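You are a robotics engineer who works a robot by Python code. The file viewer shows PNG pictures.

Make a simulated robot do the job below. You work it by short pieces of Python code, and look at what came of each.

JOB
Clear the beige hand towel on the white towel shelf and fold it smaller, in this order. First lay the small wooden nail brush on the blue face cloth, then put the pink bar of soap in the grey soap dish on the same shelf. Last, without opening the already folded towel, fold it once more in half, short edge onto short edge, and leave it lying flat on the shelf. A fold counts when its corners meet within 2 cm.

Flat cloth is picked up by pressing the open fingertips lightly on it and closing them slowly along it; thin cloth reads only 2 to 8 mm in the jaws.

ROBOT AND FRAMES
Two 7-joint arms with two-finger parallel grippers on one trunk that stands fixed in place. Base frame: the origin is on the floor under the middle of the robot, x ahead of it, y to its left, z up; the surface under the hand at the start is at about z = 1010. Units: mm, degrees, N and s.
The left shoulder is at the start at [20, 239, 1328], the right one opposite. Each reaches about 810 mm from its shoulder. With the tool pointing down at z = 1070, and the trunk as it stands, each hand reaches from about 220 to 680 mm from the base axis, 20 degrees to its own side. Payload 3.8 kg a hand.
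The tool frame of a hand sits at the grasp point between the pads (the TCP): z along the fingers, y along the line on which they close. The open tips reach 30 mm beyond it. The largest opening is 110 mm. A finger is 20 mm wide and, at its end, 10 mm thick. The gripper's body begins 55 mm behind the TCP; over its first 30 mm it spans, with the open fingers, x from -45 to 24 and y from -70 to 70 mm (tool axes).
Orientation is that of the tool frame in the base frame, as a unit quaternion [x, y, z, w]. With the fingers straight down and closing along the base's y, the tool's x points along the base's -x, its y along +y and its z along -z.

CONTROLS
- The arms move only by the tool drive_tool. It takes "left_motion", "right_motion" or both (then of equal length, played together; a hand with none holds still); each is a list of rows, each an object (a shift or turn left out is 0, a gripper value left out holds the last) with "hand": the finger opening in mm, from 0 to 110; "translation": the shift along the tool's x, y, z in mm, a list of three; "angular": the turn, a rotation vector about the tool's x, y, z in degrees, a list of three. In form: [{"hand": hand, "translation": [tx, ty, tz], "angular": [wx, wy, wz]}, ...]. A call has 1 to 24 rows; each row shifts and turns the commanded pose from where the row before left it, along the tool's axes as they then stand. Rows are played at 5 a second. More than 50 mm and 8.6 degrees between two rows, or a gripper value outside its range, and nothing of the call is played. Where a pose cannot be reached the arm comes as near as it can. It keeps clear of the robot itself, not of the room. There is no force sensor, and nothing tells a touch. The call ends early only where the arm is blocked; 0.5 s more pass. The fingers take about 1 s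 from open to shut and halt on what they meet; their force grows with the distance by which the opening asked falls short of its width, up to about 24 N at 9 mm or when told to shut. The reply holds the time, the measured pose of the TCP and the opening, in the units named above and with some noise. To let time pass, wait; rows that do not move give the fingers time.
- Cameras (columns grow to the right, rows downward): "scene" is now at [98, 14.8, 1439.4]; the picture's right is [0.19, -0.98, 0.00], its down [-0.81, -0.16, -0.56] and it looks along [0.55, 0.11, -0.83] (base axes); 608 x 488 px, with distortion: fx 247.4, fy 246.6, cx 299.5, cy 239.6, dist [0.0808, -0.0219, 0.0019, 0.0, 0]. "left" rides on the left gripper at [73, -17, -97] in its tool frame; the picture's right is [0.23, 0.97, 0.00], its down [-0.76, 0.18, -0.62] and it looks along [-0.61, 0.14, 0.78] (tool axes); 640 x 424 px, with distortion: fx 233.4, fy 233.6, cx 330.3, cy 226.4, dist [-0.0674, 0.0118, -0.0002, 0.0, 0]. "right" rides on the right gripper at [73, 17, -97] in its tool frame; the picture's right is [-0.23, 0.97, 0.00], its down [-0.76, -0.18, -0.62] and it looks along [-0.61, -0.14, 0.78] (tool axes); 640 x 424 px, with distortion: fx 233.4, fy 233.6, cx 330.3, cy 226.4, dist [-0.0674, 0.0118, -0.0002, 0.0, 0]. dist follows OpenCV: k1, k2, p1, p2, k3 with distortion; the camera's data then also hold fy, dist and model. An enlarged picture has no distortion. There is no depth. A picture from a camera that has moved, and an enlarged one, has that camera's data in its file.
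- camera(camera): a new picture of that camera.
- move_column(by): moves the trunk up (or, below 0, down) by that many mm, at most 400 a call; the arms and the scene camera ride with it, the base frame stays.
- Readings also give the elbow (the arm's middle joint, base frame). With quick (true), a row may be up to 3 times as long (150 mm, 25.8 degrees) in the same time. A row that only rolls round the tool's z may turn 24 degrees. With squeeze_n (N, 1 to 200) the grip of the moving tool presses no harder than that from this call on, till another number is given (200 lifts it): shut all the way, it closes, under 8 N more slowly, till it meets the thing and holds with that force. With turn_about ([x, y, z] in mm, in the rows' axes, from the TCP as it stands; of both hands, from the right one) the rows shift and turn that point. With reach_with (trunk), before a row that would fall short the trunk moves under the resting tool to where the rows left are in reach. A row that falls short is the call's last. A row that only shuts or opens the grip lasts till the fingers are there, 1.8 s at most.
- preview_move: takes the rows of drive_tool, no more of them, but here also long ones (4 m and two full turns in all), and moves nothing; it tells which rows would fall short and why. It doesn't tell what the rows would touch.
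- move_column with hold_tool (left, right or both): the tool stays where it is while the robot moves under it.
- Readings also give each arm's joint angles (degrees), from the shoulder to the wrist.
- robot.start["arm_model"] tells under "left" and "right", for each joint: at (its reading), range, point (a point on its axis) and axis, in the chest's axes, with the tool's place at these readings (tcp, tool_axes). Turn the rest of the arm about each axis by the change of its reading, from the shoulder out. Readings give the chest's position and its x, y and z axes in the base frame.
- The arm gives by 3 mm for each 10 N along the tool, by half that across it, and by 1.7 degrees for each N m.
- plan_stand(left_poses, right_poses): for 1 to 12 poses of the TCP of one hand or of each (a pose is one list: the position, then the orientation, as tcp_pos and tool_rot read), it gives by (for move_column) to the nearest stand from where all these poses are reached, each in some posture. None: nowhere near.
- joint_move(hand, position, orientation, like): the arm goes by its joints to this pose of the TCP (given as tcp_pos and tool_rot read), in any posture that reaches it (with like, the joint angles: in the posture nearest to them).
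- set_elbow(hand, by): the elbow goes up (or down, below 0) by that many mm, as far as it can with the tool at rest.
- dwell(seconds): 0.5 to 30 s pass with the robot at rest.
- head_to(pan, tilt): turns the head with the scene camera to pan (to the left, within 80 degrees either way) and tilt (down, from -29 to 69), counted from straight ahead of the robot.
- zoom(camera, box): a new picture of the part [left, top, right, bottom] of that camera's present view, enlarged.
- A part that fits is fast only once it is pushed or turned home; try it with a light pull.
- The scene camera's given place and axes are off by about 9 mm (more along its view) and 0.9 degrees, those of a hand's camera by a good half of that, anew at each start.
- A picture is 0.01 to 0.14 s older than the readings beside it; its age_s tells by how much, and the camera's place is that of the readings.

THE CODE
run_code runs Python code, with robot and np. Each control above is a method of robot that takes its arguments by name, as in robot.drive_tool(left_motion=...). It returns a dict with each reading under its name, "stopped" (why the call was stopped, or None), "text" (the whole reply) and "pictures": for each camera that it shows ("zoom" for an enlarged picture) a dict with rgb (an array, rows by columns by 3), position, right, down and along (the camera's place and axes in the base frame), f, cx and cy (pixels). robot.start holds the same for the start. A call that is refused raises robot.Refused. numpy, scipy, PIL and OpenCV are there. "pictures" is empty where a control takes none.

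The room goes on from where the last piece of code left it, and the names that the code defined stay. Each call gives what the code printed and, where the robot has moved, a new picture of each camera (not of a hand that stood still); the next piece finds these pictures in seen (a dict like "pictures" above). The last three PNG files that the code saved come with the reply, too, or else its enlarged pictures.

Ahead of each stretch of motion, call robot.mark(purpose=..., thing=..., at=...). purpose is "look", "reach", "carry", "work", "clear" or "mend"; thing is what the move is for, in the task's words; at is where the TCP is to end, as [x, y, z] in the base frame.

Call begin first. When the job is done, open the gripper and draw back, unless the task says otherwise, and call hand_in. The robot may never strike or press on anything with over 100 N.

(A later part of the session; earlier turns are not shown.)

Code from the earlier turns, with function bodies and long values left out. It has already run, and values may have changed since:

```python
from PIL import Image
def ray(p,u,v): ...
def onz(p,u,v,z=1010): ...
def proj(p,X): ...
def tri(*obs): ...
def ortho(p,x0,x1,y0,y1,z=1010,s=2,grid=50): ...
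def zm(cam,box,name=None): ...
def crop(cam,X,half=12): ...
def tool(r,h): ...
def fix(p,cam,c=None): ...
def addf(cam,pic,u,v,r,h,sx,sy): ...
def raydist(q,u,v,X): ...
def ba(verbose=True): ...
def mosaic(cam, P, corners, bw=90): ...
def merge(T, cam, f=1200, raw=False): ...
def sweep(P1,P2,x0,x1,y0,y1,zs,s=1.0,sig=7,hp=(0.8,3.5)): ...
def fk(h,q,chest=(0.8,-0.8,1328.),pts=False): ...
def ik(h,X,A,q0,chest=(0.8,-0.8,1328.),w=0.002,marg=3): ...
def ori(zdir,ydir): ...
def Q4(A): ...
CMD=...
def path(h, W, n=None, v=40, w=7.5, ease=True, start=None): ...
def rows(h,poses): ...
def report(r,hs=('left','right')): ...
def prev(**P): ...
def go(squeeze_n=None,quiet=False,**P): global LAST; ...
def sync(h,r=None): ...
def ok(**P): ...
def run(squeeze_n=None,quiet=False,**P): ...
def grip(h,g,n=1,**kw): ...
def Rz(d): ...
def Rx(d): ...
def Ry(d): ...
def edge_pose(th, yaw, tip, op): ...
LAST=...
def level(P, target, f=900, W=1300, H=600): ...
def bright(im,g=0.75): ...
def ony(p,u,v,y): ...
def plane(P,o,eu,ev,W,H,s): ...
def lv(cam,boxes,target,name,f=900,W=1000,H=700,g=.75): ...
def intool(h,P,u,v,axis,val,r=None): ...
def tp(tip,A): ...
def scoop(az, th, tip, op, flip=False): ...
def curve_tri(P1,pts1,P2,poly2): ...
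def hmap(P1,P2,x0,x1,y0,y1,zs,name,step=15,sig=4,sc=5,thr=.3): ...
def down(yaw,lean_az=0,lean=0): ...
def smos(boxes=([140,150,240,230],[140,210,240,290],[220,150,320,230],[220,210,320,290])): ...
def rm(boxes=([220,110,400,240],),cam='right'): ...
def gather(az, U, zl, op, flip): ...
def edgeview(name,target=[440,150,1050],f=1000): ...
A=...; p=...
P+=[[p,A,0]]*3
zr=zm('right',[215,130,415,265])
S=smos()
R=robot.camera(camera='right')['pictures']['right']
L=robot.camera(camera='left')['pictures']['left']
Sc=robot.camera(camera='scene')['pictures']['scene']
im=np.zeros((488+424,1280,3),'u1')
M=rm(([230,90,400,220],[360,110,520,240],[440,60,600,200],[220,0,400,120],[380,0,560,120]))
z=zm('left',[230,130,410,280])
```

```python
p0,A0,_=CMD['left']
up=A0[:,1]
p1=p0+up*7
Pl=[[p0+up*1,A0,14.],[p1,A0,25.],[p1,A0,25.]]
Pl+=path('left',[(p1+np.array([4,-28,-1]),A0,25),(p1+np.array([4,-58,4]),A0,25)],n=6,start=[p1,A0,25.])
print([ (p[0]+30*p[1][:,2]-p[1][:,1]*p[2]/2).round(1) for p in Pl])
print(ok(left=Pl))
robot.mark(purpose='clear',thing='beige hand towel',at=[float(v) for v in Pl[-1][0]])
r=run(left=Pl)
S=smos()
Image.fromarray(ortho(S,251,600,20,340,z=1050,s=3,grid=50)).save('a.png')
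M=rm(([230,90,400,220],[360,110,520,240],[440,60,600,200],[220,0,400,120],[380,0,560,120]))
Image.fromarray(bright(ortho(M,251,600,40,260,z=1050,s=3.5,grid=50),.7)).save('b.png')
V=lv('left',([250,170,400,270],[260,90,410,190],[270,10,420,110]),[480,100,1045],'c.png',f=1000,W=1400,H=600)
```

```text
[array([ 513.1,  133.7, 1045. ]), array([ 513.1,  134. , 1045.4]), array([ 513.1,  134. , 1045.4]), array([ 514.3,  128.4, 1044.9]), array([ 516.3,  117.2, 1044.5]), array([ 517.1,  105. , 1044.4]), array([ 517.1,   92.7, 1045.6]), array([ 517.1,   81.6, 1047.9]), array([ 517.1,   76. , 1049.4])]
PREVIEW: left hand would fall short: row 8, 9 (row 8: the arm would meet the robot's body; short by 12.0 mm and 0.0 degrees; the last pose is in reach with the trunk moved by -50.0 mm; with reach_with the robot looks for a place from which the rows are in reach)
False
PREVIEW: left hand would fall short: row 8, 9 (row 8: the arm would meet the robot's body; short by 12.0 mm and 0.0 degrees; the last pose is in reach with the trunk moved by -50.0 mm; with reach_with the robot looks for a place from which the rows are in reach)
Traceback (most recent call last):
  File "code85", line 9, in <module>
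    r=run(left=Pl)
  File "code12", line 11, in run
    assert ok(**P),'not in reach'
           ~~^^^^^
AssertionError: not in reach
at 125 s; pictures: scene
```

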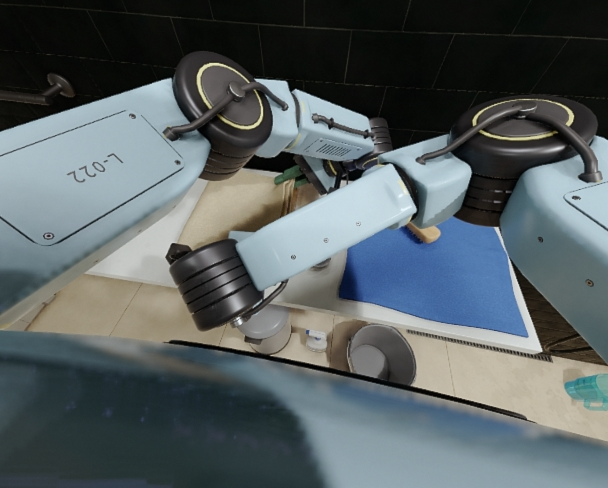

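```python
def test(h,W,start=None,n=None,other=None):
    P=path(h,W,n=n,start=start)
    if len(P)>24:
        idx=np.unique(np.linspace(0,len(P)-1,24).round().astype(int));P=[P[j] for j in idx]
    t=robot.preview_move(**{h+'_motion':rows(h,P)})['text']
    return ('OK' if ('every row is in reach' in t and 'short' not in t) else '%d rows: '%len(P)+t[:170])
for az in (85,92,100,108):
  for th in (28,33,40,48):
    pa,Aa=scoop(az,th,[517,76,1050],25,True)
    pb,Ab=scoop(az,th,[380,85,1062],25,True)
    print(az,th,'| out:',test('left',[(pa,Aa,25)]),'| in:',test('left',[(pa+[0,15,5],Aa,25),(pb,Ab,25)]))
```

```text
85 28 | out: 3 rows: left hand would fall short: row 3 (row 3: the arm would meet the robot's body; short by 7.0 mm and 1.0 degrees; the last pose is in reach with the trunk moved by -50.0 mm | in: OK
85 33 | out: OK | in: OK
85 40 | out: OK | in: OK
85 48 | out: OK | in: 8 rows: left hand would fall short: row 8 (row 8: the arm would meet the other arm; short by 4.0 mm and 0.0 degrees; the last pose is in reach with the trunk moved by 50.0 mm; wi
92 28 | out: 3 rows: left hand would fall short: row 2, 3 (row 2: the arm would meet the other arm; short by 12.0 mm and 1.0 degrees; no clear posture reaches the last pose from here; it does | in: 7 rows: left hand would fall short: row 2 (row 2: the arm would meet the other arm; short by 12.0 mm and 2.0 degrees; another posture of the arm reaches the last pose; with reach
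92 33 | out: 3 rows: left hand would fall short: row 3 (row 3: the arm would meet the robot's body; short by 14.0 mm and 0.0 degrees; the last pose is in reach with the trunk moved by -50.0 m | in: OK
92 40 | out: OK | in: OK
92 48 | out: OK | in: OK
100 28 | out: 3 rows: left hand would fall short: row 2, 3 (row 2: the arm would meet the other arm; short by 22.0 mm and 4.0 degrees; no clear posture reaches the last pose from here; it does | in: 7 rows: left hand would fall short: row 2 (row 2: the arm would meet the robot's body; short by 22.0 mm and 5.0 degrees; another posture of the arm reaches the last pose; with re
100 33 | out: 3 rows: left hand would fall short: row 2, 3 (row 2: the arm would meet the robot's body; short by 15.0 mm and 2.0 degrees; no clear posture reaches the last pose from here; it d | in: 7 rows: left hand would fall short: row 2 (row 2: the arm would meet the robot's body; short by 17.0 mm and 4.0 degrees; another posture of the arm reaches the last pose; with re
100 40 | out: 3 rows: left hand would fall short: row 3 (row 3: the arm would meet the robot's body; short by 12.0 mm and 2.0 degrees; the last pose is in reach with the trunk moved by -50.0 m | in: OK
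100 48 | out: OK | in: OK
108 28 | out: 4 rows: left hand would fall short: row 2, 3, 4 (row 2: the arm would meet the other arm; short by 12.0 mm and 3.0 degrees; no clear posture reaches the last pose from here; it d | in: 8 rows: left hand would fall short: row 2, 3 (row 2: the arm would meet the robot's body; short by 13.0 mm and 4.0 degrees; another posture of the arm reaches the last pose; with
108 33 | out: 4 rows: left hand would fall short: row 2, 3, 4 (row 2: joint 6 at its end (1 is at the shoulder); short by 9.0 mm and 3.0 degrees; no clear posture reaches the last pose from he | in: 8 rows: left hand would fall short: row 2, 3 (row 2: the arm would meet the other arm; short by 11.0 mm and 3.0 degrees; another posture of the arm reaches the last pose; with re
108 40 | out: 4 rows: left hand would fall short: row 3, 4 (row 3: the arm is stretched; short by 18.0 mm and 6.0 degrees; no clear posture reaches the last pose from here; it does with the to | in: 8 rows: left hand would fall short: row 3 (row 3: the arm is stretched; short by 12.0 mm and 6.0 degrees; another posture of the arm reaches the last pose; with reach_with the ro
108 48 | out: OK | in: OK
at 125 s; pictures: scene
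```

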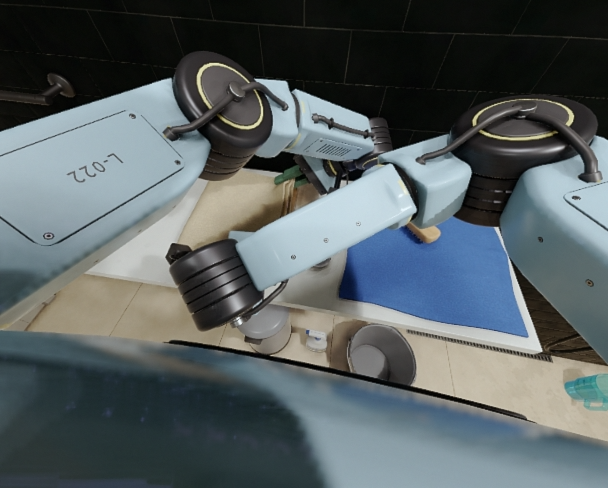

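```python
p0,A0,_=CMD['left']
up=A0[:,1]
p1=p0+up*7
Pl=[[p0+up*1,A0,14.],[p1,A0,25.],[p1,A0,25.]]
pa,Aa=scoop(90,34,[516,108,1044.5],25,True)
pb,Ab=scoop(88,37,[516,80,1050],25,True)
Pl+=path('left',[(pa,Aa,25),(pb,Ab,25)],n=6,start=[p1,A0,25.])
print([ (p[0]+30*p[1][:,2]-p[1][:,1]*p[2]/2).round(1) for p in Pl])
assert ok(left=Pl)
robot.mark(purpose='clear',thing='beige hand towel',at=[float(v) for v in Pl[-1][0]])
r=run(left=Pl)
S=smos()
Image.fromarray(ortho(S,251,600,20,340,z=1050,s=3,grid=50)).save('a.png')
M=rm(([230,90,400,220],[360,110,520,240],[440,60,600,200],[220,0,400,120],[380,0,560,120]))
Image.fromarray(bright(ortho(M,251,600,40,260,z=1050,s=3.5,grid=50),.7)).save('b.png')
V=lv('left',([250,170,400,270],[260,90,410,190],[270,10,420,110]),[480,100,1045],'c.png',f=1000,W=1400,H=600)
```

```text
[array([ 513.1,  133.7, 1045. ]), array([ 513.1,  134. , 1045.4]), array([ 513.1,  134. , 1045.4]), array([ 513.9,  128.8, 1045. ]), array([ 515.3,  118.4, 1044.7]), array([ 516. ,  107.1, 1044.5]), array([ 516.2,   95.6, 1045.6]), array([ 516.2,   85.2, 1048.3]), array([ 516.,   80., 1050.])]
left tcp [ 515.6   66.  1077.7] err [ 0.2  2.4 -0.3] rot err 0.3 grip 24.5 q [88.1, -18.1, -127.6, 39.8, 86.1, -108.2, 52.0] elbow [318.9, 115.7, 1298.7]
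t 127.2 stopped None chest [0.8, 0.0, 1327.6]
at 127 s; pictures: scene, left, a.png, b.png, c.png
```

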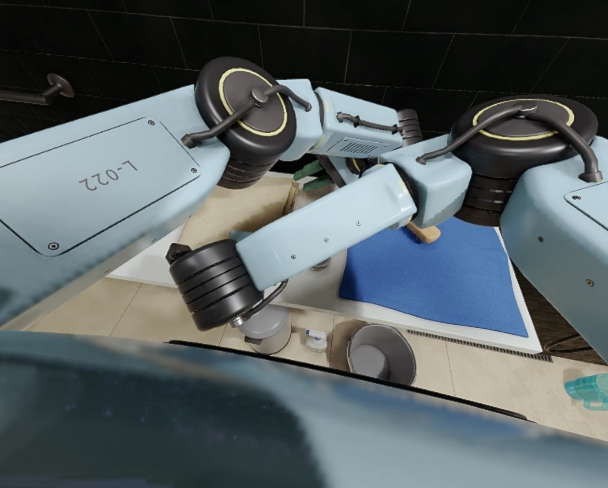

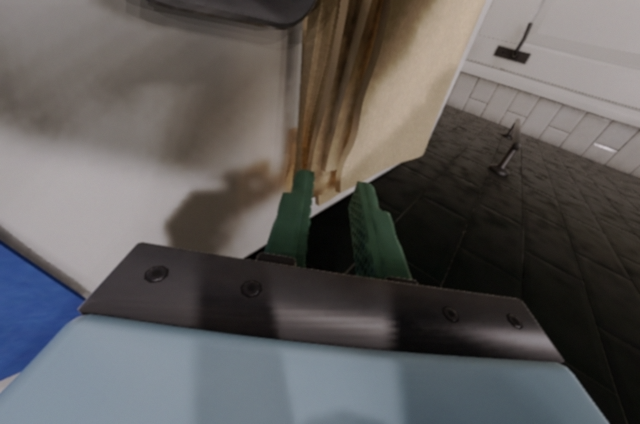

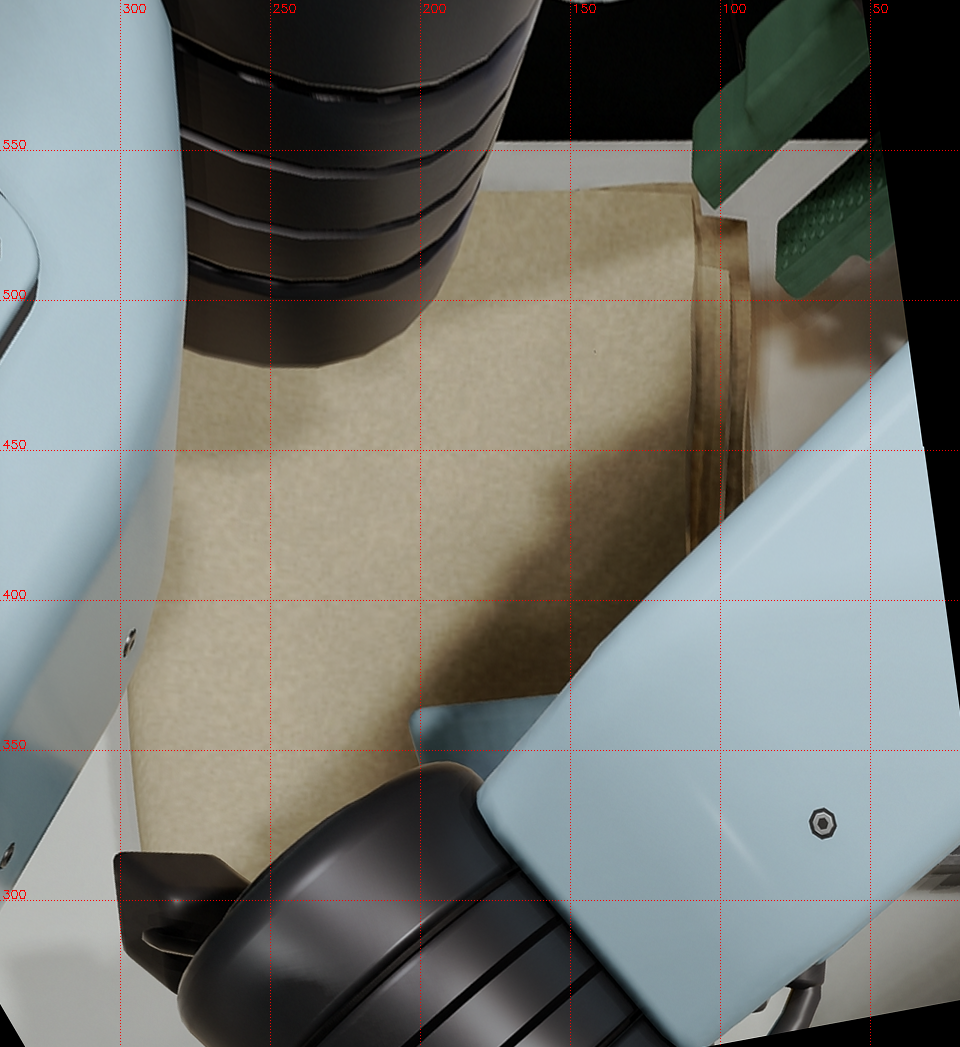

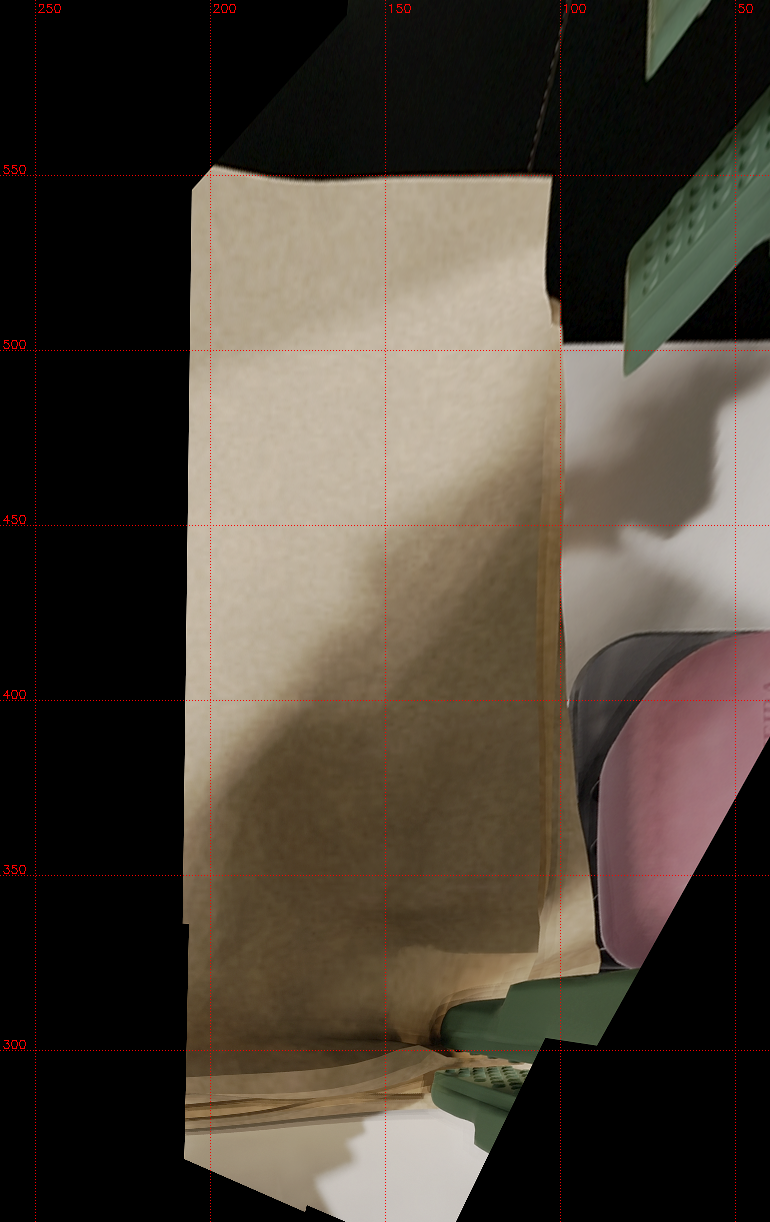

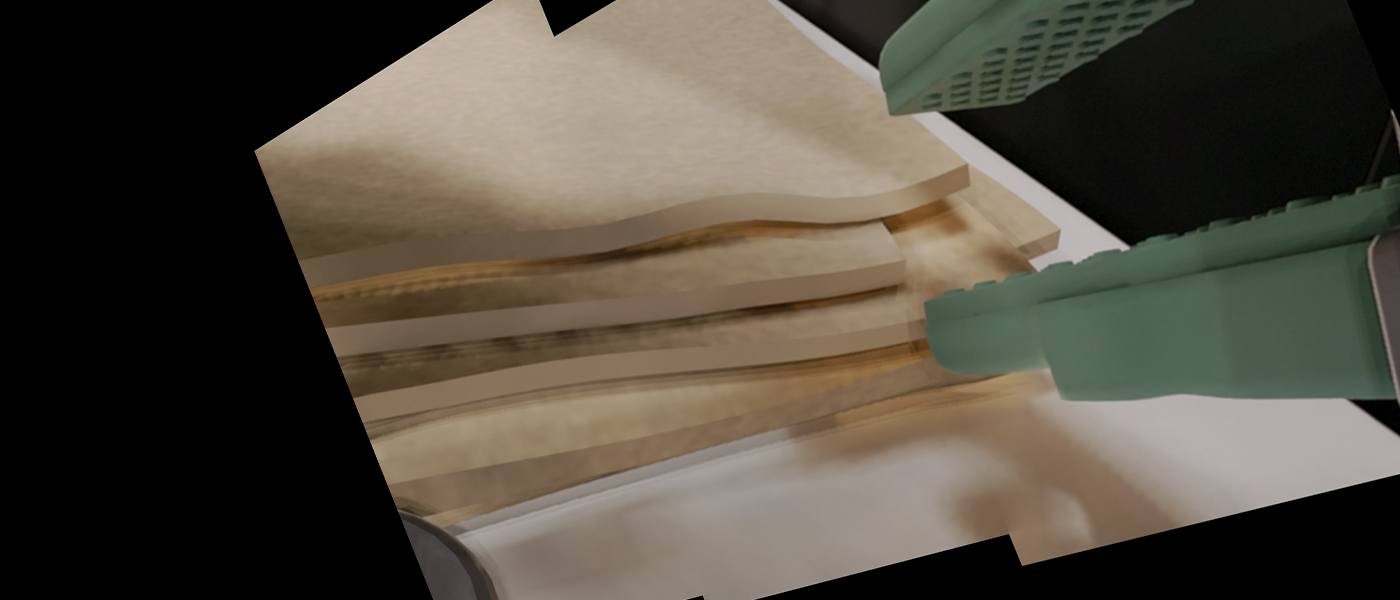

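```python
Vl=V
Zs=zm('scene',[270,160,330,210])
Vs=level(Zs,[525,100,1050],f=4000,W=900,H=700);Image.fromarray(bright(Vs['rgb'],.6)).save('a.png')
Zl=zm('left',[280,140,380,220])
Vl2=level(Zl,[525,100,1050],f=1800,W=900,H=700);Image.fromarray(bright(Vl2['rgb'],.9)).save('b.png')
```

```text
at 127 s; pictures: a.png, b.png
```

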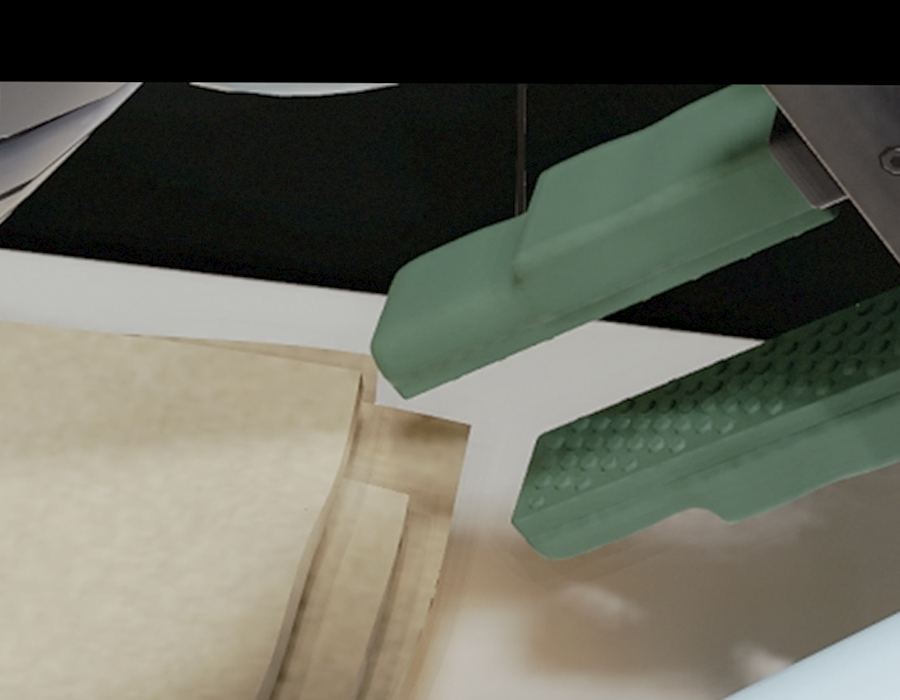

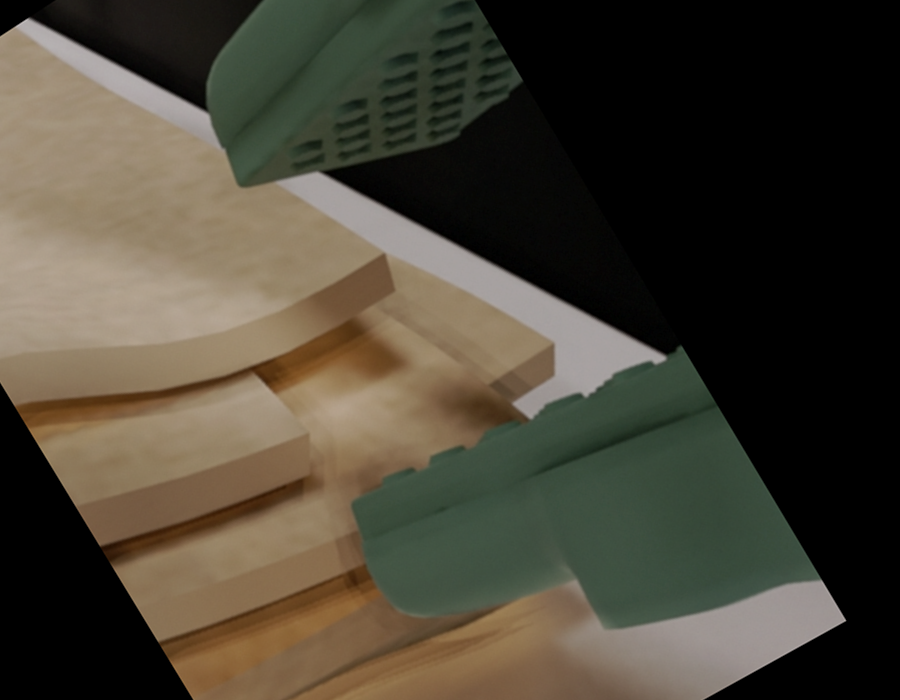

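```python
print('L4',tri((Vs,360,371),(Vl2,386,254)))
print('L3',tri((Vs,409,495),(Vl2,308,434)))
print('L1',tri((Vs,377,353),(Vl2,554,344)))
for z in (1036,1040,1044): print('L2',z,onz(Vs,470,425,z), 'L1',onz(Vl2,554,344,z))
```

```text
L4 (array([ 522.5,  111.8, 1052.1]), [4.7, 4.7])
L3 (array([ 508.1,  102.3, 1041.8]), [4.1, 4.1])
L1 (array([ 545.6,  114.3, 1035. ]), [4.7, 4.7])
L2 1036 [ 524.6   96.9 1036. ] L1 [ 552.   117.5 1036. ]
L2 1040 [ 520.3   96.1 1040. ] L1 [ 546.7  111.2 1040. ]
L2 1044 [ 516.1   95.3 1044. ] L1 [ 541.4  104.8 1044. ]
at 127 s; pictures: none, as the robot has not moved
```

```python
p,R=tool(LAST,'left');A=R.as_matrix();g=LAST['left_grip_width']
for s in (-1,1):
    for sx in (-1,1):
        X=p+30*A[:,2]+s*g/2*A[:,1]+sx*8*A[:,0]
        print(s,sx,X,proj(Vs,X),proj(Vl2,X))
print(tri((Vs,405,398),(Vl2,241,186)),tri((Vs,512,521),(Vl2,352,502)))
print(Zl['position'],Zs['position'])
```

```text
-1 -1 [ 524.3   82.3 1049.9] [[568.6 369.4]] [[567.1 427.6]]
-1 1 [ 508.3   82.9 1049.9] [[544.7 442.8]] [[407.7 481.5]]
1 -1 [ 524.8   97.  1069.5] [[470.4 251.6]] [[469.2 158.9]]
1 1 [ 508.9   97.6 1069.5] [[444.1 324. ]] [[306.9 197.2]]
(array([ 501.4,  100.8, 1067.4]), [4.4, 4.4]) (array([ 502.6,   86.3, 1044.5]), [3.9, 3.9])
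[ 437.5  -19.8 1122.8] [  97.9   15.  1439.5]
at 127 s; pictures: none, as the robot has not moved
```

```python
def refix(V,Zraw,cam):
    F=fix(Zraw,cam);A=np.stack([Zraw['right'],Zraw['down'],Zraw['along']],1);B=np.stack([F['right'],F['down'],F['along']],1);T=B@np.linalg.inv(A)
    q=dict(V);q['position']=F['position']
    for k in('right','down','along'): q[k]=T@V[k]
    return q
Vs_=refix(Vs,Zs,'scene');Vl_=refix(Vl2,Zl,'left')
print('tips',tri((Vs_,405,398),(Vl_,241,186)),tri((Vs_,512,521),(Vl_,352,502)))
print('L4',tri((Vs_,360,371),(Vl_,386,254)))
print('L3',tri((Vs_,409,495),(Vl_,308,434)))
print('L1',tri((Vs_,377,353),(Vl_,554,344)))
for z in (1036,1040,1044): print('L2',z,onz(Vs_,470,425,z))
```

```text
tips (array([ 506.3,   96.8, 1071.7]), [0.3, 0.3]) (array([ 505.5,   81. , 1051.3]), [0.2, 0.2])
L4 (array([ 527.1,  108. , 1056.9]), [0.2, 0.2])
L3 (array([ 511.7,   97.5, 1047.8]), [0.1, 0.1])
L1 (array([ 549.3,  110.2, 1040.7]), [0.4, 0.4])
L2 1036 [ 541.4   93.9 1036. ]
L2 1040 [ 537.    93.1 1040. ]
L2 1044 [ 532.7   92.3 1044. ]
at 127 s; pictures: none, as the robot has not moved
```

```python
def test2(Pl,Pr):
    n=max(len(Pl),len(Pr));Pl=Pl+[Pl[-1]]*(n-len(Pl));Pr=Pr+[Pr[-1]]*(n-len(Pr))
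    if n>24:
        idx=np.unique(np.linspace(0,n-1,24).round().astype(int));Pl=[Pl[j] for j in idx];Pr=[Pr[j] for j in idx]
    t=robot.preview_move(left_motion=rows('left',Pl),right_motion=rows('right',Pr))['text']
    return ('OK' if ('short' not in t) else '%d rows: '%len(Pl)+t[:150])
print(CMD['right'][0]+30*CMD['right'][1][:,2])
for az in (6,15,25):
  for th in (57,48,40):
    for tip in ([314,131,1100],[322,140,1118]):
        p,A=scoop(az,th,tip,0,True)
        print(az,th,tip,test('right',[(p,A,0)],n=6))
```

```text
[ 300.8  122.4 1045. ]
6 57 [314, 131, 1100] 6 rows: right hand would fall short: row 3, 4, 5, 6 (row 3: the arm would meet the other arm; short by 4.0 mm and 0.0 degrees; the last pose is in reach with the trunk moved by 5
6 57 [322, 140, 1118] 6 rows: right hand would fall short: row 3, 4, 5, 6 (row 3: the arm would meet the other arm; short by 16.0 mm and 0.0 degrees; the last pose is in reach with the trunk moved by 
6 48 [314, 131, 1100] OK
6 48 [322, 140, 1118] 6 rows: right hand would fall short: row 4, 5, 6 (row 4: the arm would meet the other arm; short by 16.0 mm and 2.0 degrees; the last pose is in reach with the trunk moved by 50.
6 40 [314, 131, 1100] OK
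6 40 [322, 140, 1118] OK
15 57 [314, 131, 1100] 6 rows: right hand would fall short: row 4, 5, 6 (row 4: the arm would meet the other arm; short by 8.0 mm and 1.0 degrees; the last pose is in reach with the trunk moved by 50.0
15 57 [322, 140, 1118] 6 rows: right hand would fall short: row 3, 4, 5, 6 (row 3: the arm would meet the other arm; short by 11.0 mm and 1.0 degrees; the last pose is in reach with the trunk moved by 
15 48 [314, 131, 1100] OK
15 48 [322, 140, 1118] 6 rows: right hand would fall short: row 5, 6 (row 5: the arm would meet the other arm; short by 13.0 mm and 2.0 degrees; the last pose is in reach with the trunk moved by 50.0 m
15 40 [314, 131, 1100] OK
15 40 [322, 140, 1118] OK
25 57 [314, 131, 1100] 6 rows: right hand would fall short: row 6 (row 6: the arm would meet the other arm; short by 5.0 mm and 2.0 degrees; the last pose is in reach with the trunk moved by 50.0 mm; w
25 57 [322, 140, 1118] 6 rows: right hand would fall short: row 4, 5, 6 (row 4: the arm would meet the other arm; short by 17.0 mm and 4.0 degrees; the last pose is in reach with the trunk moved by 50.
25 48 [314, 131, 1100] OK
25 48 [322, 140, 1118] 6 rows: right hand would fall short: row 6 (row 6: the arm would meet the other arm; short by 7.0 mm and 2.0 degrees; the last pose is in reach with the trunk moved by 50.0 mm; w
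25 40 [314, 131, 1100] OK
25 40 [322, 140, 1118] OK
at 127 s; pictures: scene
```

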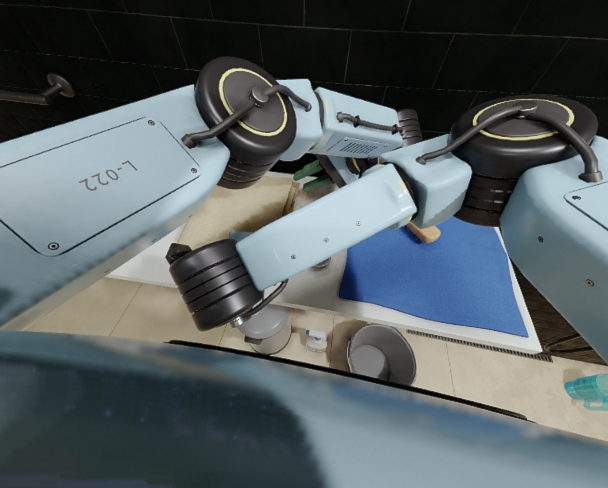

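```python
for azr,thr in ((6,40),(6,33),(15,36)):
  p,A=scoop(azr,thr,[314,131,1100],0,True)
  Pr=path('right',[(p,A,0)],n=5)
  print('right',azr,thr,test2([CMD['left']]*5,Pr))
  for az,th in ((88,35),(95,35),(88,42),(100,40)):
    for xe in (380,410):
        W=[scoop(az,th,t,30,True)+(30,) for t in ([xe,82,1062],[xe,135,1050],[485,135,1050])]
        Pl=[CMD['left']]*5+path('left',W,n=14)
        print('   ',az,th,xe,test2(Pl,Pr))
```

```text
right 6 40 OK
    88 35 380 OK
    88 35 410 OK
    95 35 380 OK
    95 35 410 OK
    88 42 380 OK
    88 42 410 OK
    100 40 380 OK
    100 40 410 OK
right 6 33 5 rows: right hand would fall short: row 4, 5 (row 4: the arm would meet the robot's body; short by 10.0 mm and 5.0 degrees; the last pose is in reach with th
    88 35 380 19 rows: right hand would fall short: row 4, 5 (row 4: the arm would meet the robot's body; short by 10.0 mm and 5.0 degrees; the last pose is in reach with th
    88 35 410 19 rows: right hand would fall short: row 4, 5 (row 4: the arm would meet the robot's body; short by 10.0 mm and 5.0 degrees; the last pose is in reach with th
    95 35 380 19 rows: right hand would fall short: row 4, 5 (row 4: the arm would meet the robot's body; short by 10.0 mm and 5.0 degrees; the last pose is in reach with th
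    95 35 410 19 rows: right hand would fall short: row 4, 5 (row 4: the arm would meet the robot's body; short by 10.0 mm and 5.0 degrees; the last pose is in reach with th
    88 42 380 19 rows: right hand would fall short: row 4, 5 (row 4: the arm would meet the robot's body; short by 10.0 mm and 5.0 degrees; the last pose is in reach with th
    88 42 410 19 rows: right hand would fall short: row 4, 5 (row 4: the arm would meet the robot's body; short by 10.0 mm and 5.0 degrees; the last pose is in reach with th
    100 40 380 19 rows: right hand would fall short: row 4, 5 (row 4: the arm would meet the robot's body; short by 10.0 mm and 5.0 degrees; the last pose is in reach with th
    100 40 410 19 rows: right hand would fall short: row 4, 5 (row 4: the arm would meet the robot's body; short by 10.0 mm and 5.0 degrees; the last pose is in reach with th
right 15 36 OK
    88 35 380 OK
    88 35 410 OK
    95 35 380 OK
    95 35 410 OK
    88 42 380 OK
    88 42 410 OK
    100 40 380 OK
    100 40 410 OK
at 127 s; pictures: scene
```

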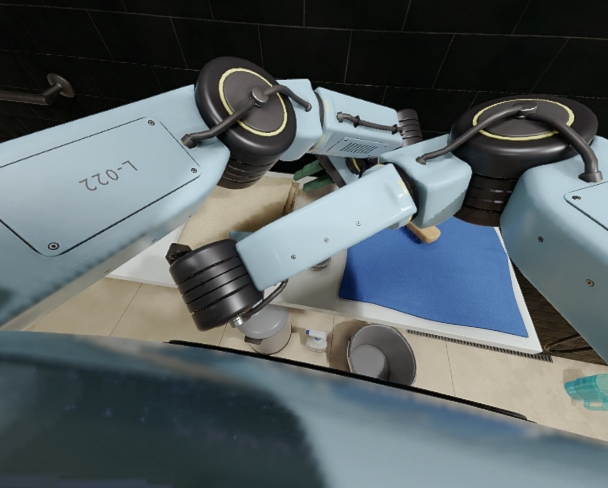

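```python
p,A=scoop(6,40,[313,129,1100],0,True)
pm,Am=scoop(6,50,[304,124,1070],0,True)
Pr=path('right',[(pm,Am,0),(p,A,0)],n=8)
Pl=path('left',[scoop(90,38,[450,78,1066],30,True)+(30,)],n=8)
assert ok(left=Pl,right=Pr)
robot.mark(purpose='work',thing='beige hand towel',at=[float(v) for v in p])
r=run(left=Pl,right=Pr)
M=rm(([230,90,400,220],[360,110,520,240],[440,60,600,200],[220,0,400,120],[380,0,560,120]))
Image.fromarray(bright(M['rgb'],.7)).save('b.png')
V=lv('left',([250,170,400,270],[260,90,410,190],[270,0,440,110],[380,0,540,110]),[410,100,1055],'c.png',f=900,W=1400,H=700)
```

```text
left tcp [ 450.9   65.  1095.4] err [ 0.9  1.4 -0.9] rot err 0.3 grip 29.3 q [94.6, -9.4, -120.6, 66.9, 91.6, -113.2, 71.2] elbow [334.9, 162.3, 1335.3]
right tcp [ 291.   124.4 1115.3] err [ 0.9 -2.2 -4. ] rot err 0.6 grip 5.1 q [91.7, -17.1, -107.4, 115.9, -135.7, 105.2, 38.7] elbow [321.2, -116.8, 1324.1]
t 129.3 stopped None chest [0.5, -0.3, 1325.6]
at 129 s; pictures: scene, right, left, b.png, c.png
```

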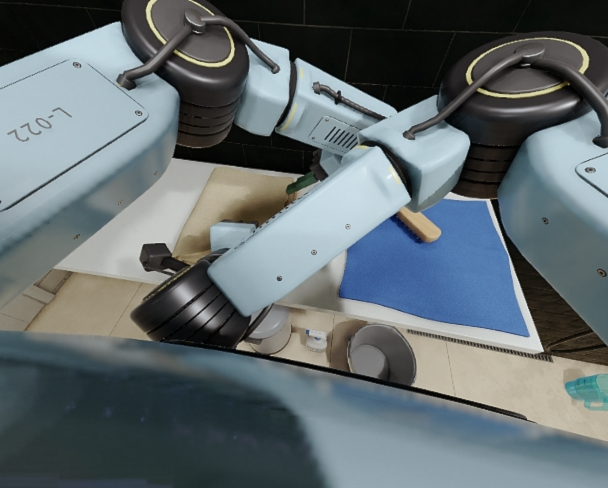

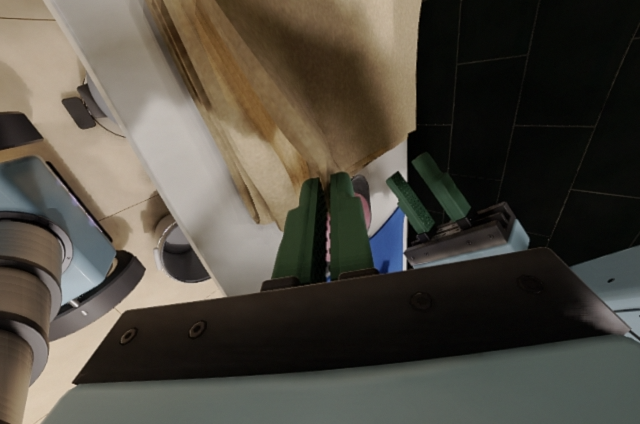

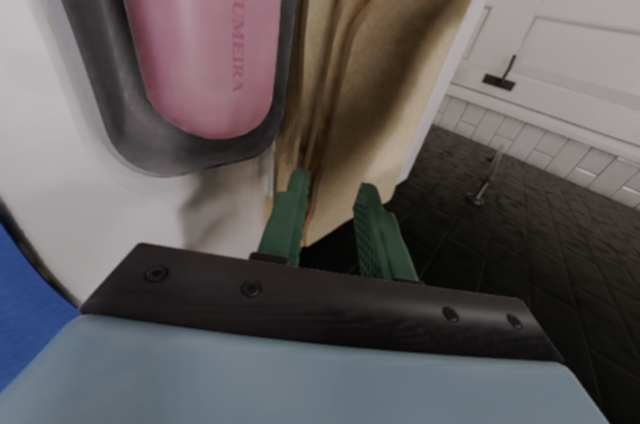

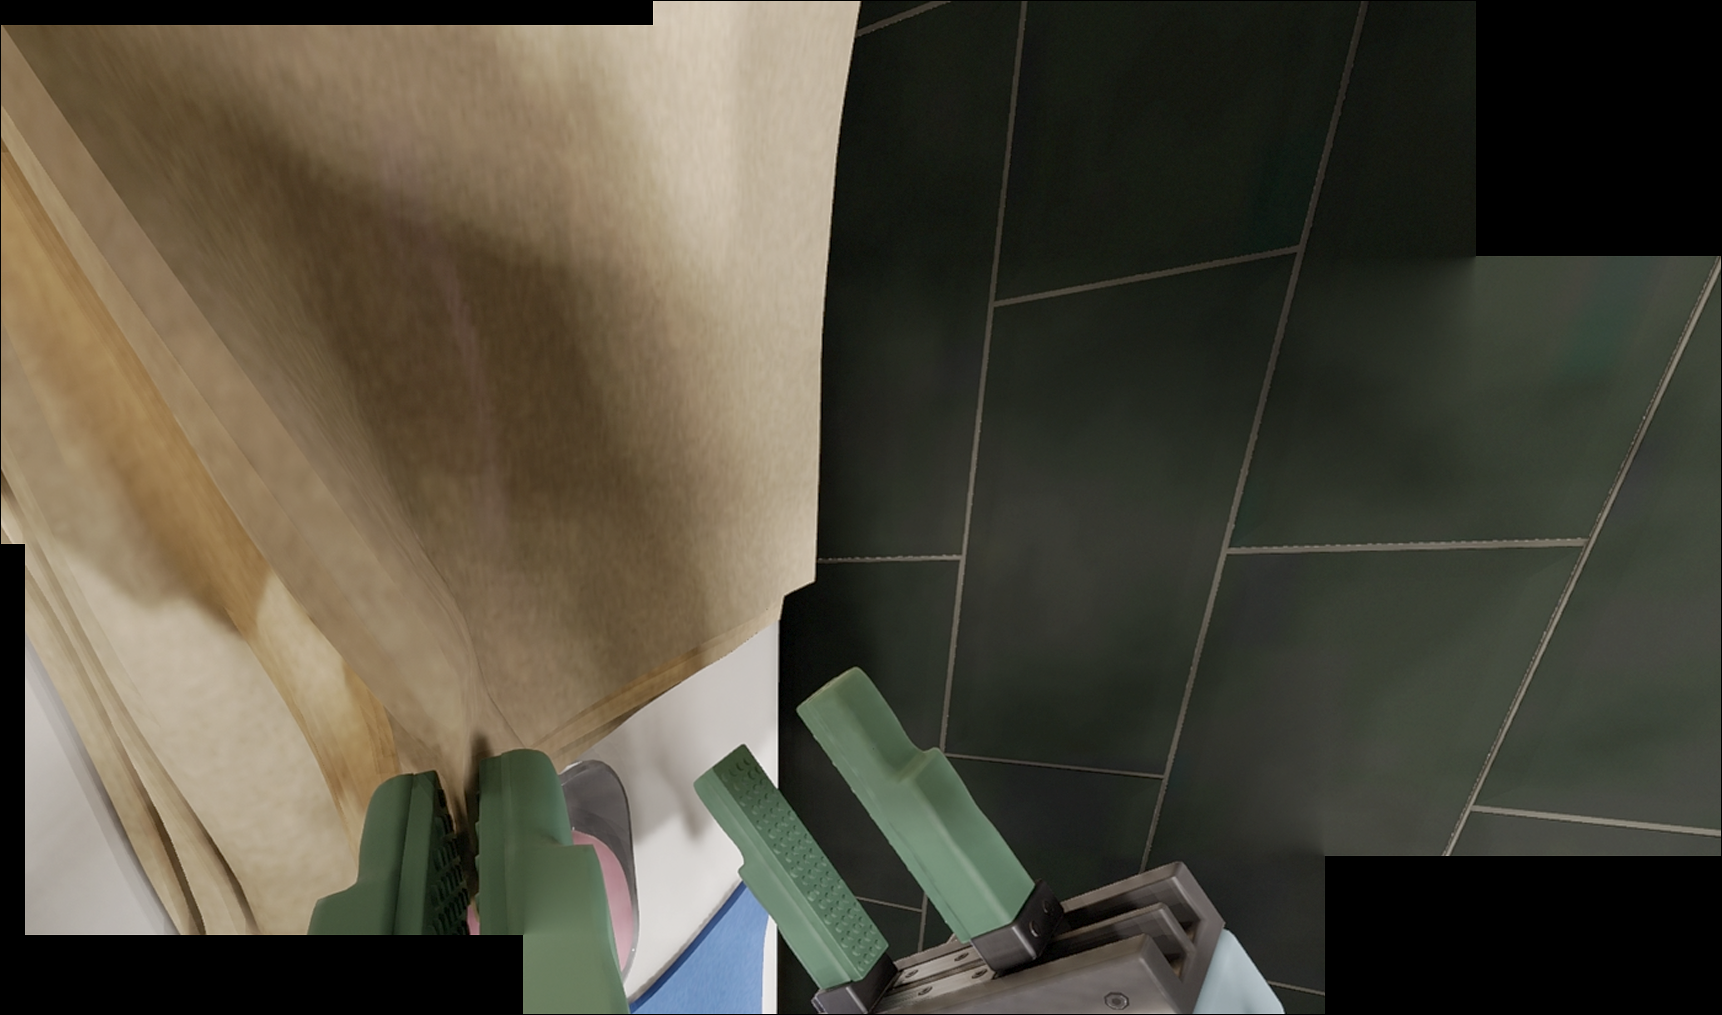

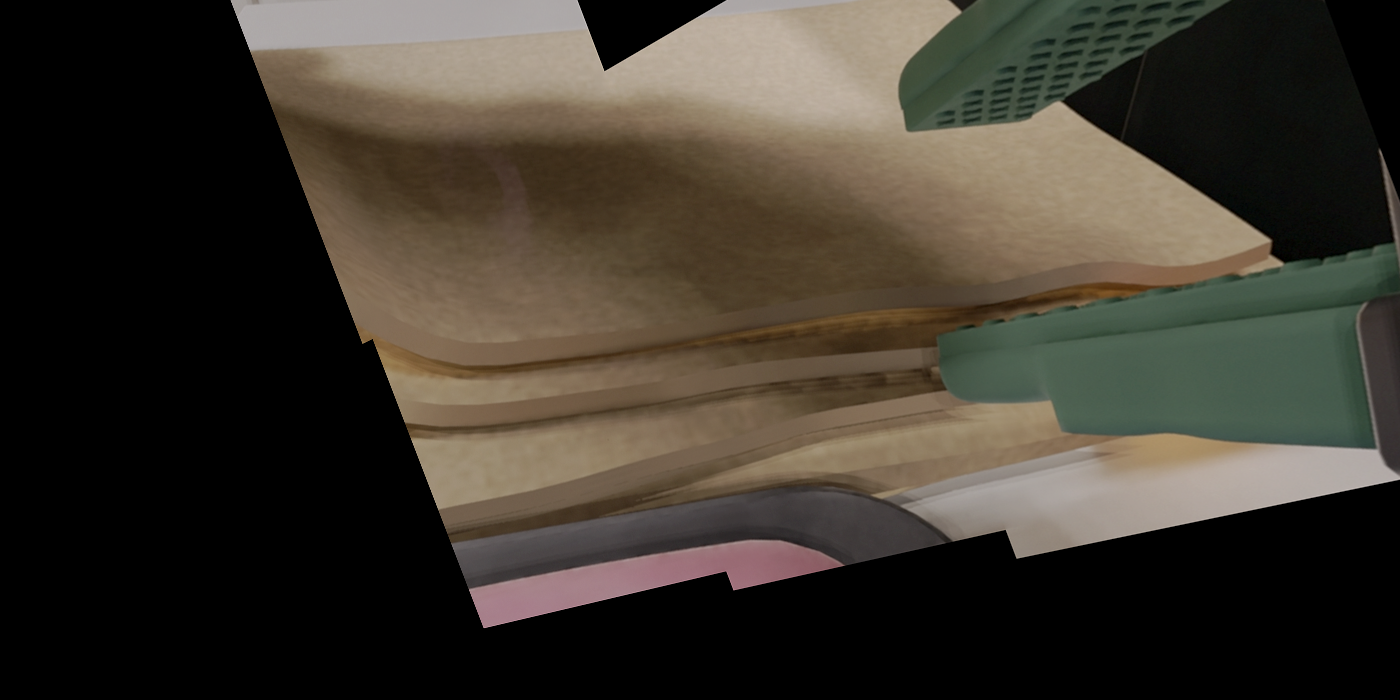

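```python
print('L4 far',onz(V,1270,240,1057))
for name,pts,z in (('L4',[(370,327),(420,335),(480,343),(600,335),(800,305),(1000,283)],1051),('L3',[(405,403),(460,405),(600,390),(800,360),(920,348)],1045),('L2',[(445,510),(600,477),(800,415),(940,394)],1040)):
    print(name,[onz(V,u,v,z).round(0)[:2].tolist() for u,v in pts])
M2=rm(([200,110,320,230],[170,30,290,150],[120,0,240,90]))
Image.fromarray(bright(M2['rgb'],.8)).save('a.png')
Image.fromarray(bright(ortho(M2,251,400,50,300,z=1035,s=4,grid=25),.8)).save('b.png')
S=smos()
Image.fromarray(ortho(S,251,600,20,340,z=1050,s=3,grid=50)).save('c.png')
```

```text
L4 far [ 528.4  108.4 1057. ]
L4 [[354.0, 126.0], [363.0, 122.0], [374.0, 117.0], [395.0, 114.0], [433.0, 116.0], [474.0, 114.0]]
L3 [[360.0, 110.0], [369.0, 107.0], [393.0, 106.0], [430.0, 107.0], [454.0, 105.0]]
L2 [[366.0, 87.0], [391.0, 89.0], [428.0, 97.0], [455.0, 97.0]]
Traceback (most recent call last):
  File "code95", line 6, in <module>
    Image.fromarray(bright(ortho(M2,251,400,50,300,z=1035,s=4,grid=25),.8)).save('b.png')
                           ~~~~~^^^^^^^^^^^^^^^^^^^^^^^^^^^^^^^^^^^^^^
  File "code2", line 46, in ortho
    r=int((y1-gy)*s); im[::3,r]=(255,0,0); cv2.putText(im,str(int(gy)),(r+2,12),0,0.4,(255,0,0),1)
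                      ~~^^^^^^^
IndexError: index 1000 is out of bounds for axis 1 with size 1000
at 129 s; pictures: a.png
```

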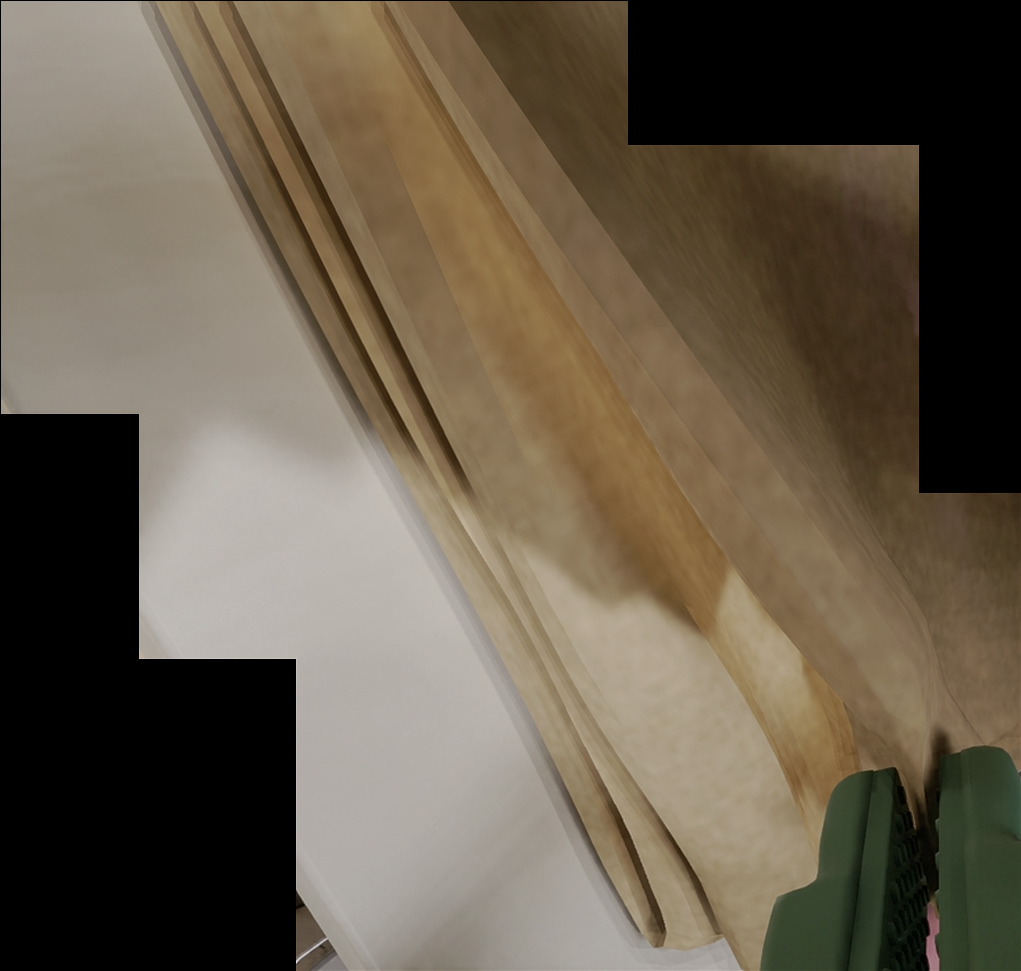

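```python
for azr,thr in ((6,40),(6,45),(15,40),(15,45),(22,40)):
 for tip in ([306,139,1124],[312,141,1130]):
  p,A=scoop(azr,thr,tip,0,True)
  Pr=path('right',[(p,A,0)],n=4)
  res=test2([CMD['left']]*4,Pr);print('right',azr,thr,tip,res)
  if res!='OK': continue
  for az,th in ((90,38),(100,38)):
    for xe in (360,):
        W=[scoop(az,th,t,46,True)+(46,) for t in ([xe,85,1060],[xe,128,1050],[485,128,1050])]
        Pl=[CMD['left']]*2+path('left',W,n=14)
        print('   ',az,th,xe,test2(Pl,Pr))
```

```text
right 6 40 [306, 139, 1124] 4 rows: right hand would fall short: row 2, 3, 4 (row 2: the arm would meet the robot's body; short by 8.0 mm and 0.0 degrees; the last pose is in reach with 
right 6 40 [312, 141, 1130] OK
    90 38 360 OK
    100 38 360 OK
right 6 45 [306, 139, 1124] OK
    90 38 360 OK
    100 38 360 OK
right 6 45 [312, 141, 1130] OK
    90 38 360 OK
    100 38 360 OK
right 15 40 [306, 139, 1124] 4 rows: right hand would fall short: row 3 (row 3: the arm would meet the robot's body; short by 8.0 mm and 3.0 degrees; the last pose is in reach with the tr
right 15 40 [312, 141, 1130] OK
    90 38 360 OK
    100 38 360 OK
right 15 45 [306, 139, 1124] OK
    90 38 360 OK
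    100 38 360 OK
right 15 45 [312, 141, 1130] OK
    90 38 360 OK
    100 38 360 OK
right 22 40 [306, 139, 1124] OK
    90 38 360 OK
    100 38 360 OK
right 22 40 [312, 141, 1130] OK
    90 38 360 OK
    100 38 360 OK
at 129 s; pictures: scene
```

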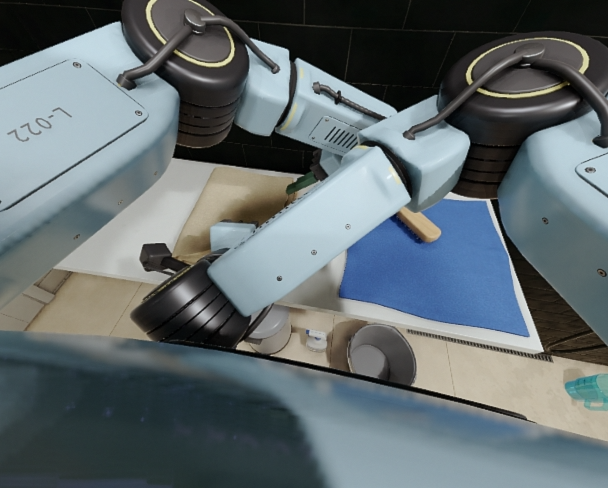

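```python
p,A=scoop(6,42,[311,139,1127],0,True)
Pr=path('right',[(p,A,0)],n=6)
Pl=path('left',[scoop(90,38,[392,78,1068],44,True)+(44,)],n=6)
assert ok(left=Pl,right=Pr)
robot.mark(purpose='work',thing='beige hand towel',at=[float(v) for v in p])
r=run(left=Pl,right=Pr)
M=rm(([230,90,400,220],[330,60,520,240],[200,0,400,120],[360,0,560,120],[200,160,360,280]))
Image.fromarray(bright(M['rgb'],.7)).save('b.png')
V=lv('left',([250,170,420,290],[240,90,420,200],[230,0,420,120],[380,0,560,130],[380,110,560,240]),[370,105,1070],'c.png',f=750,W=1400,H=800)
```

```text
left tcp [ 390.8   68.2 1105.1] err [-1.2  0.3  1.3] rot err 0.4 grip 44.5 q [101.2, -8.0, -123.3, 84.2, 101.6, -109.3, 84.3] elbow [334.1, 168.0, 1375.2]
right tcp [ 289.   133.1 1142.4] err [ 0.2 -3.6 -4.7] rot err 0.4 grip 5.1 q [95.0, -17.4, -102.7, 114.9, -130.2, 104.3, 36.4] elbow [317.5, -114.2, 1348.6]
t 131.0 stopped None chest [0.8, -0.1, 1326.7]
at 131 s; pictures: scene, right, left, b.png, c.png
```

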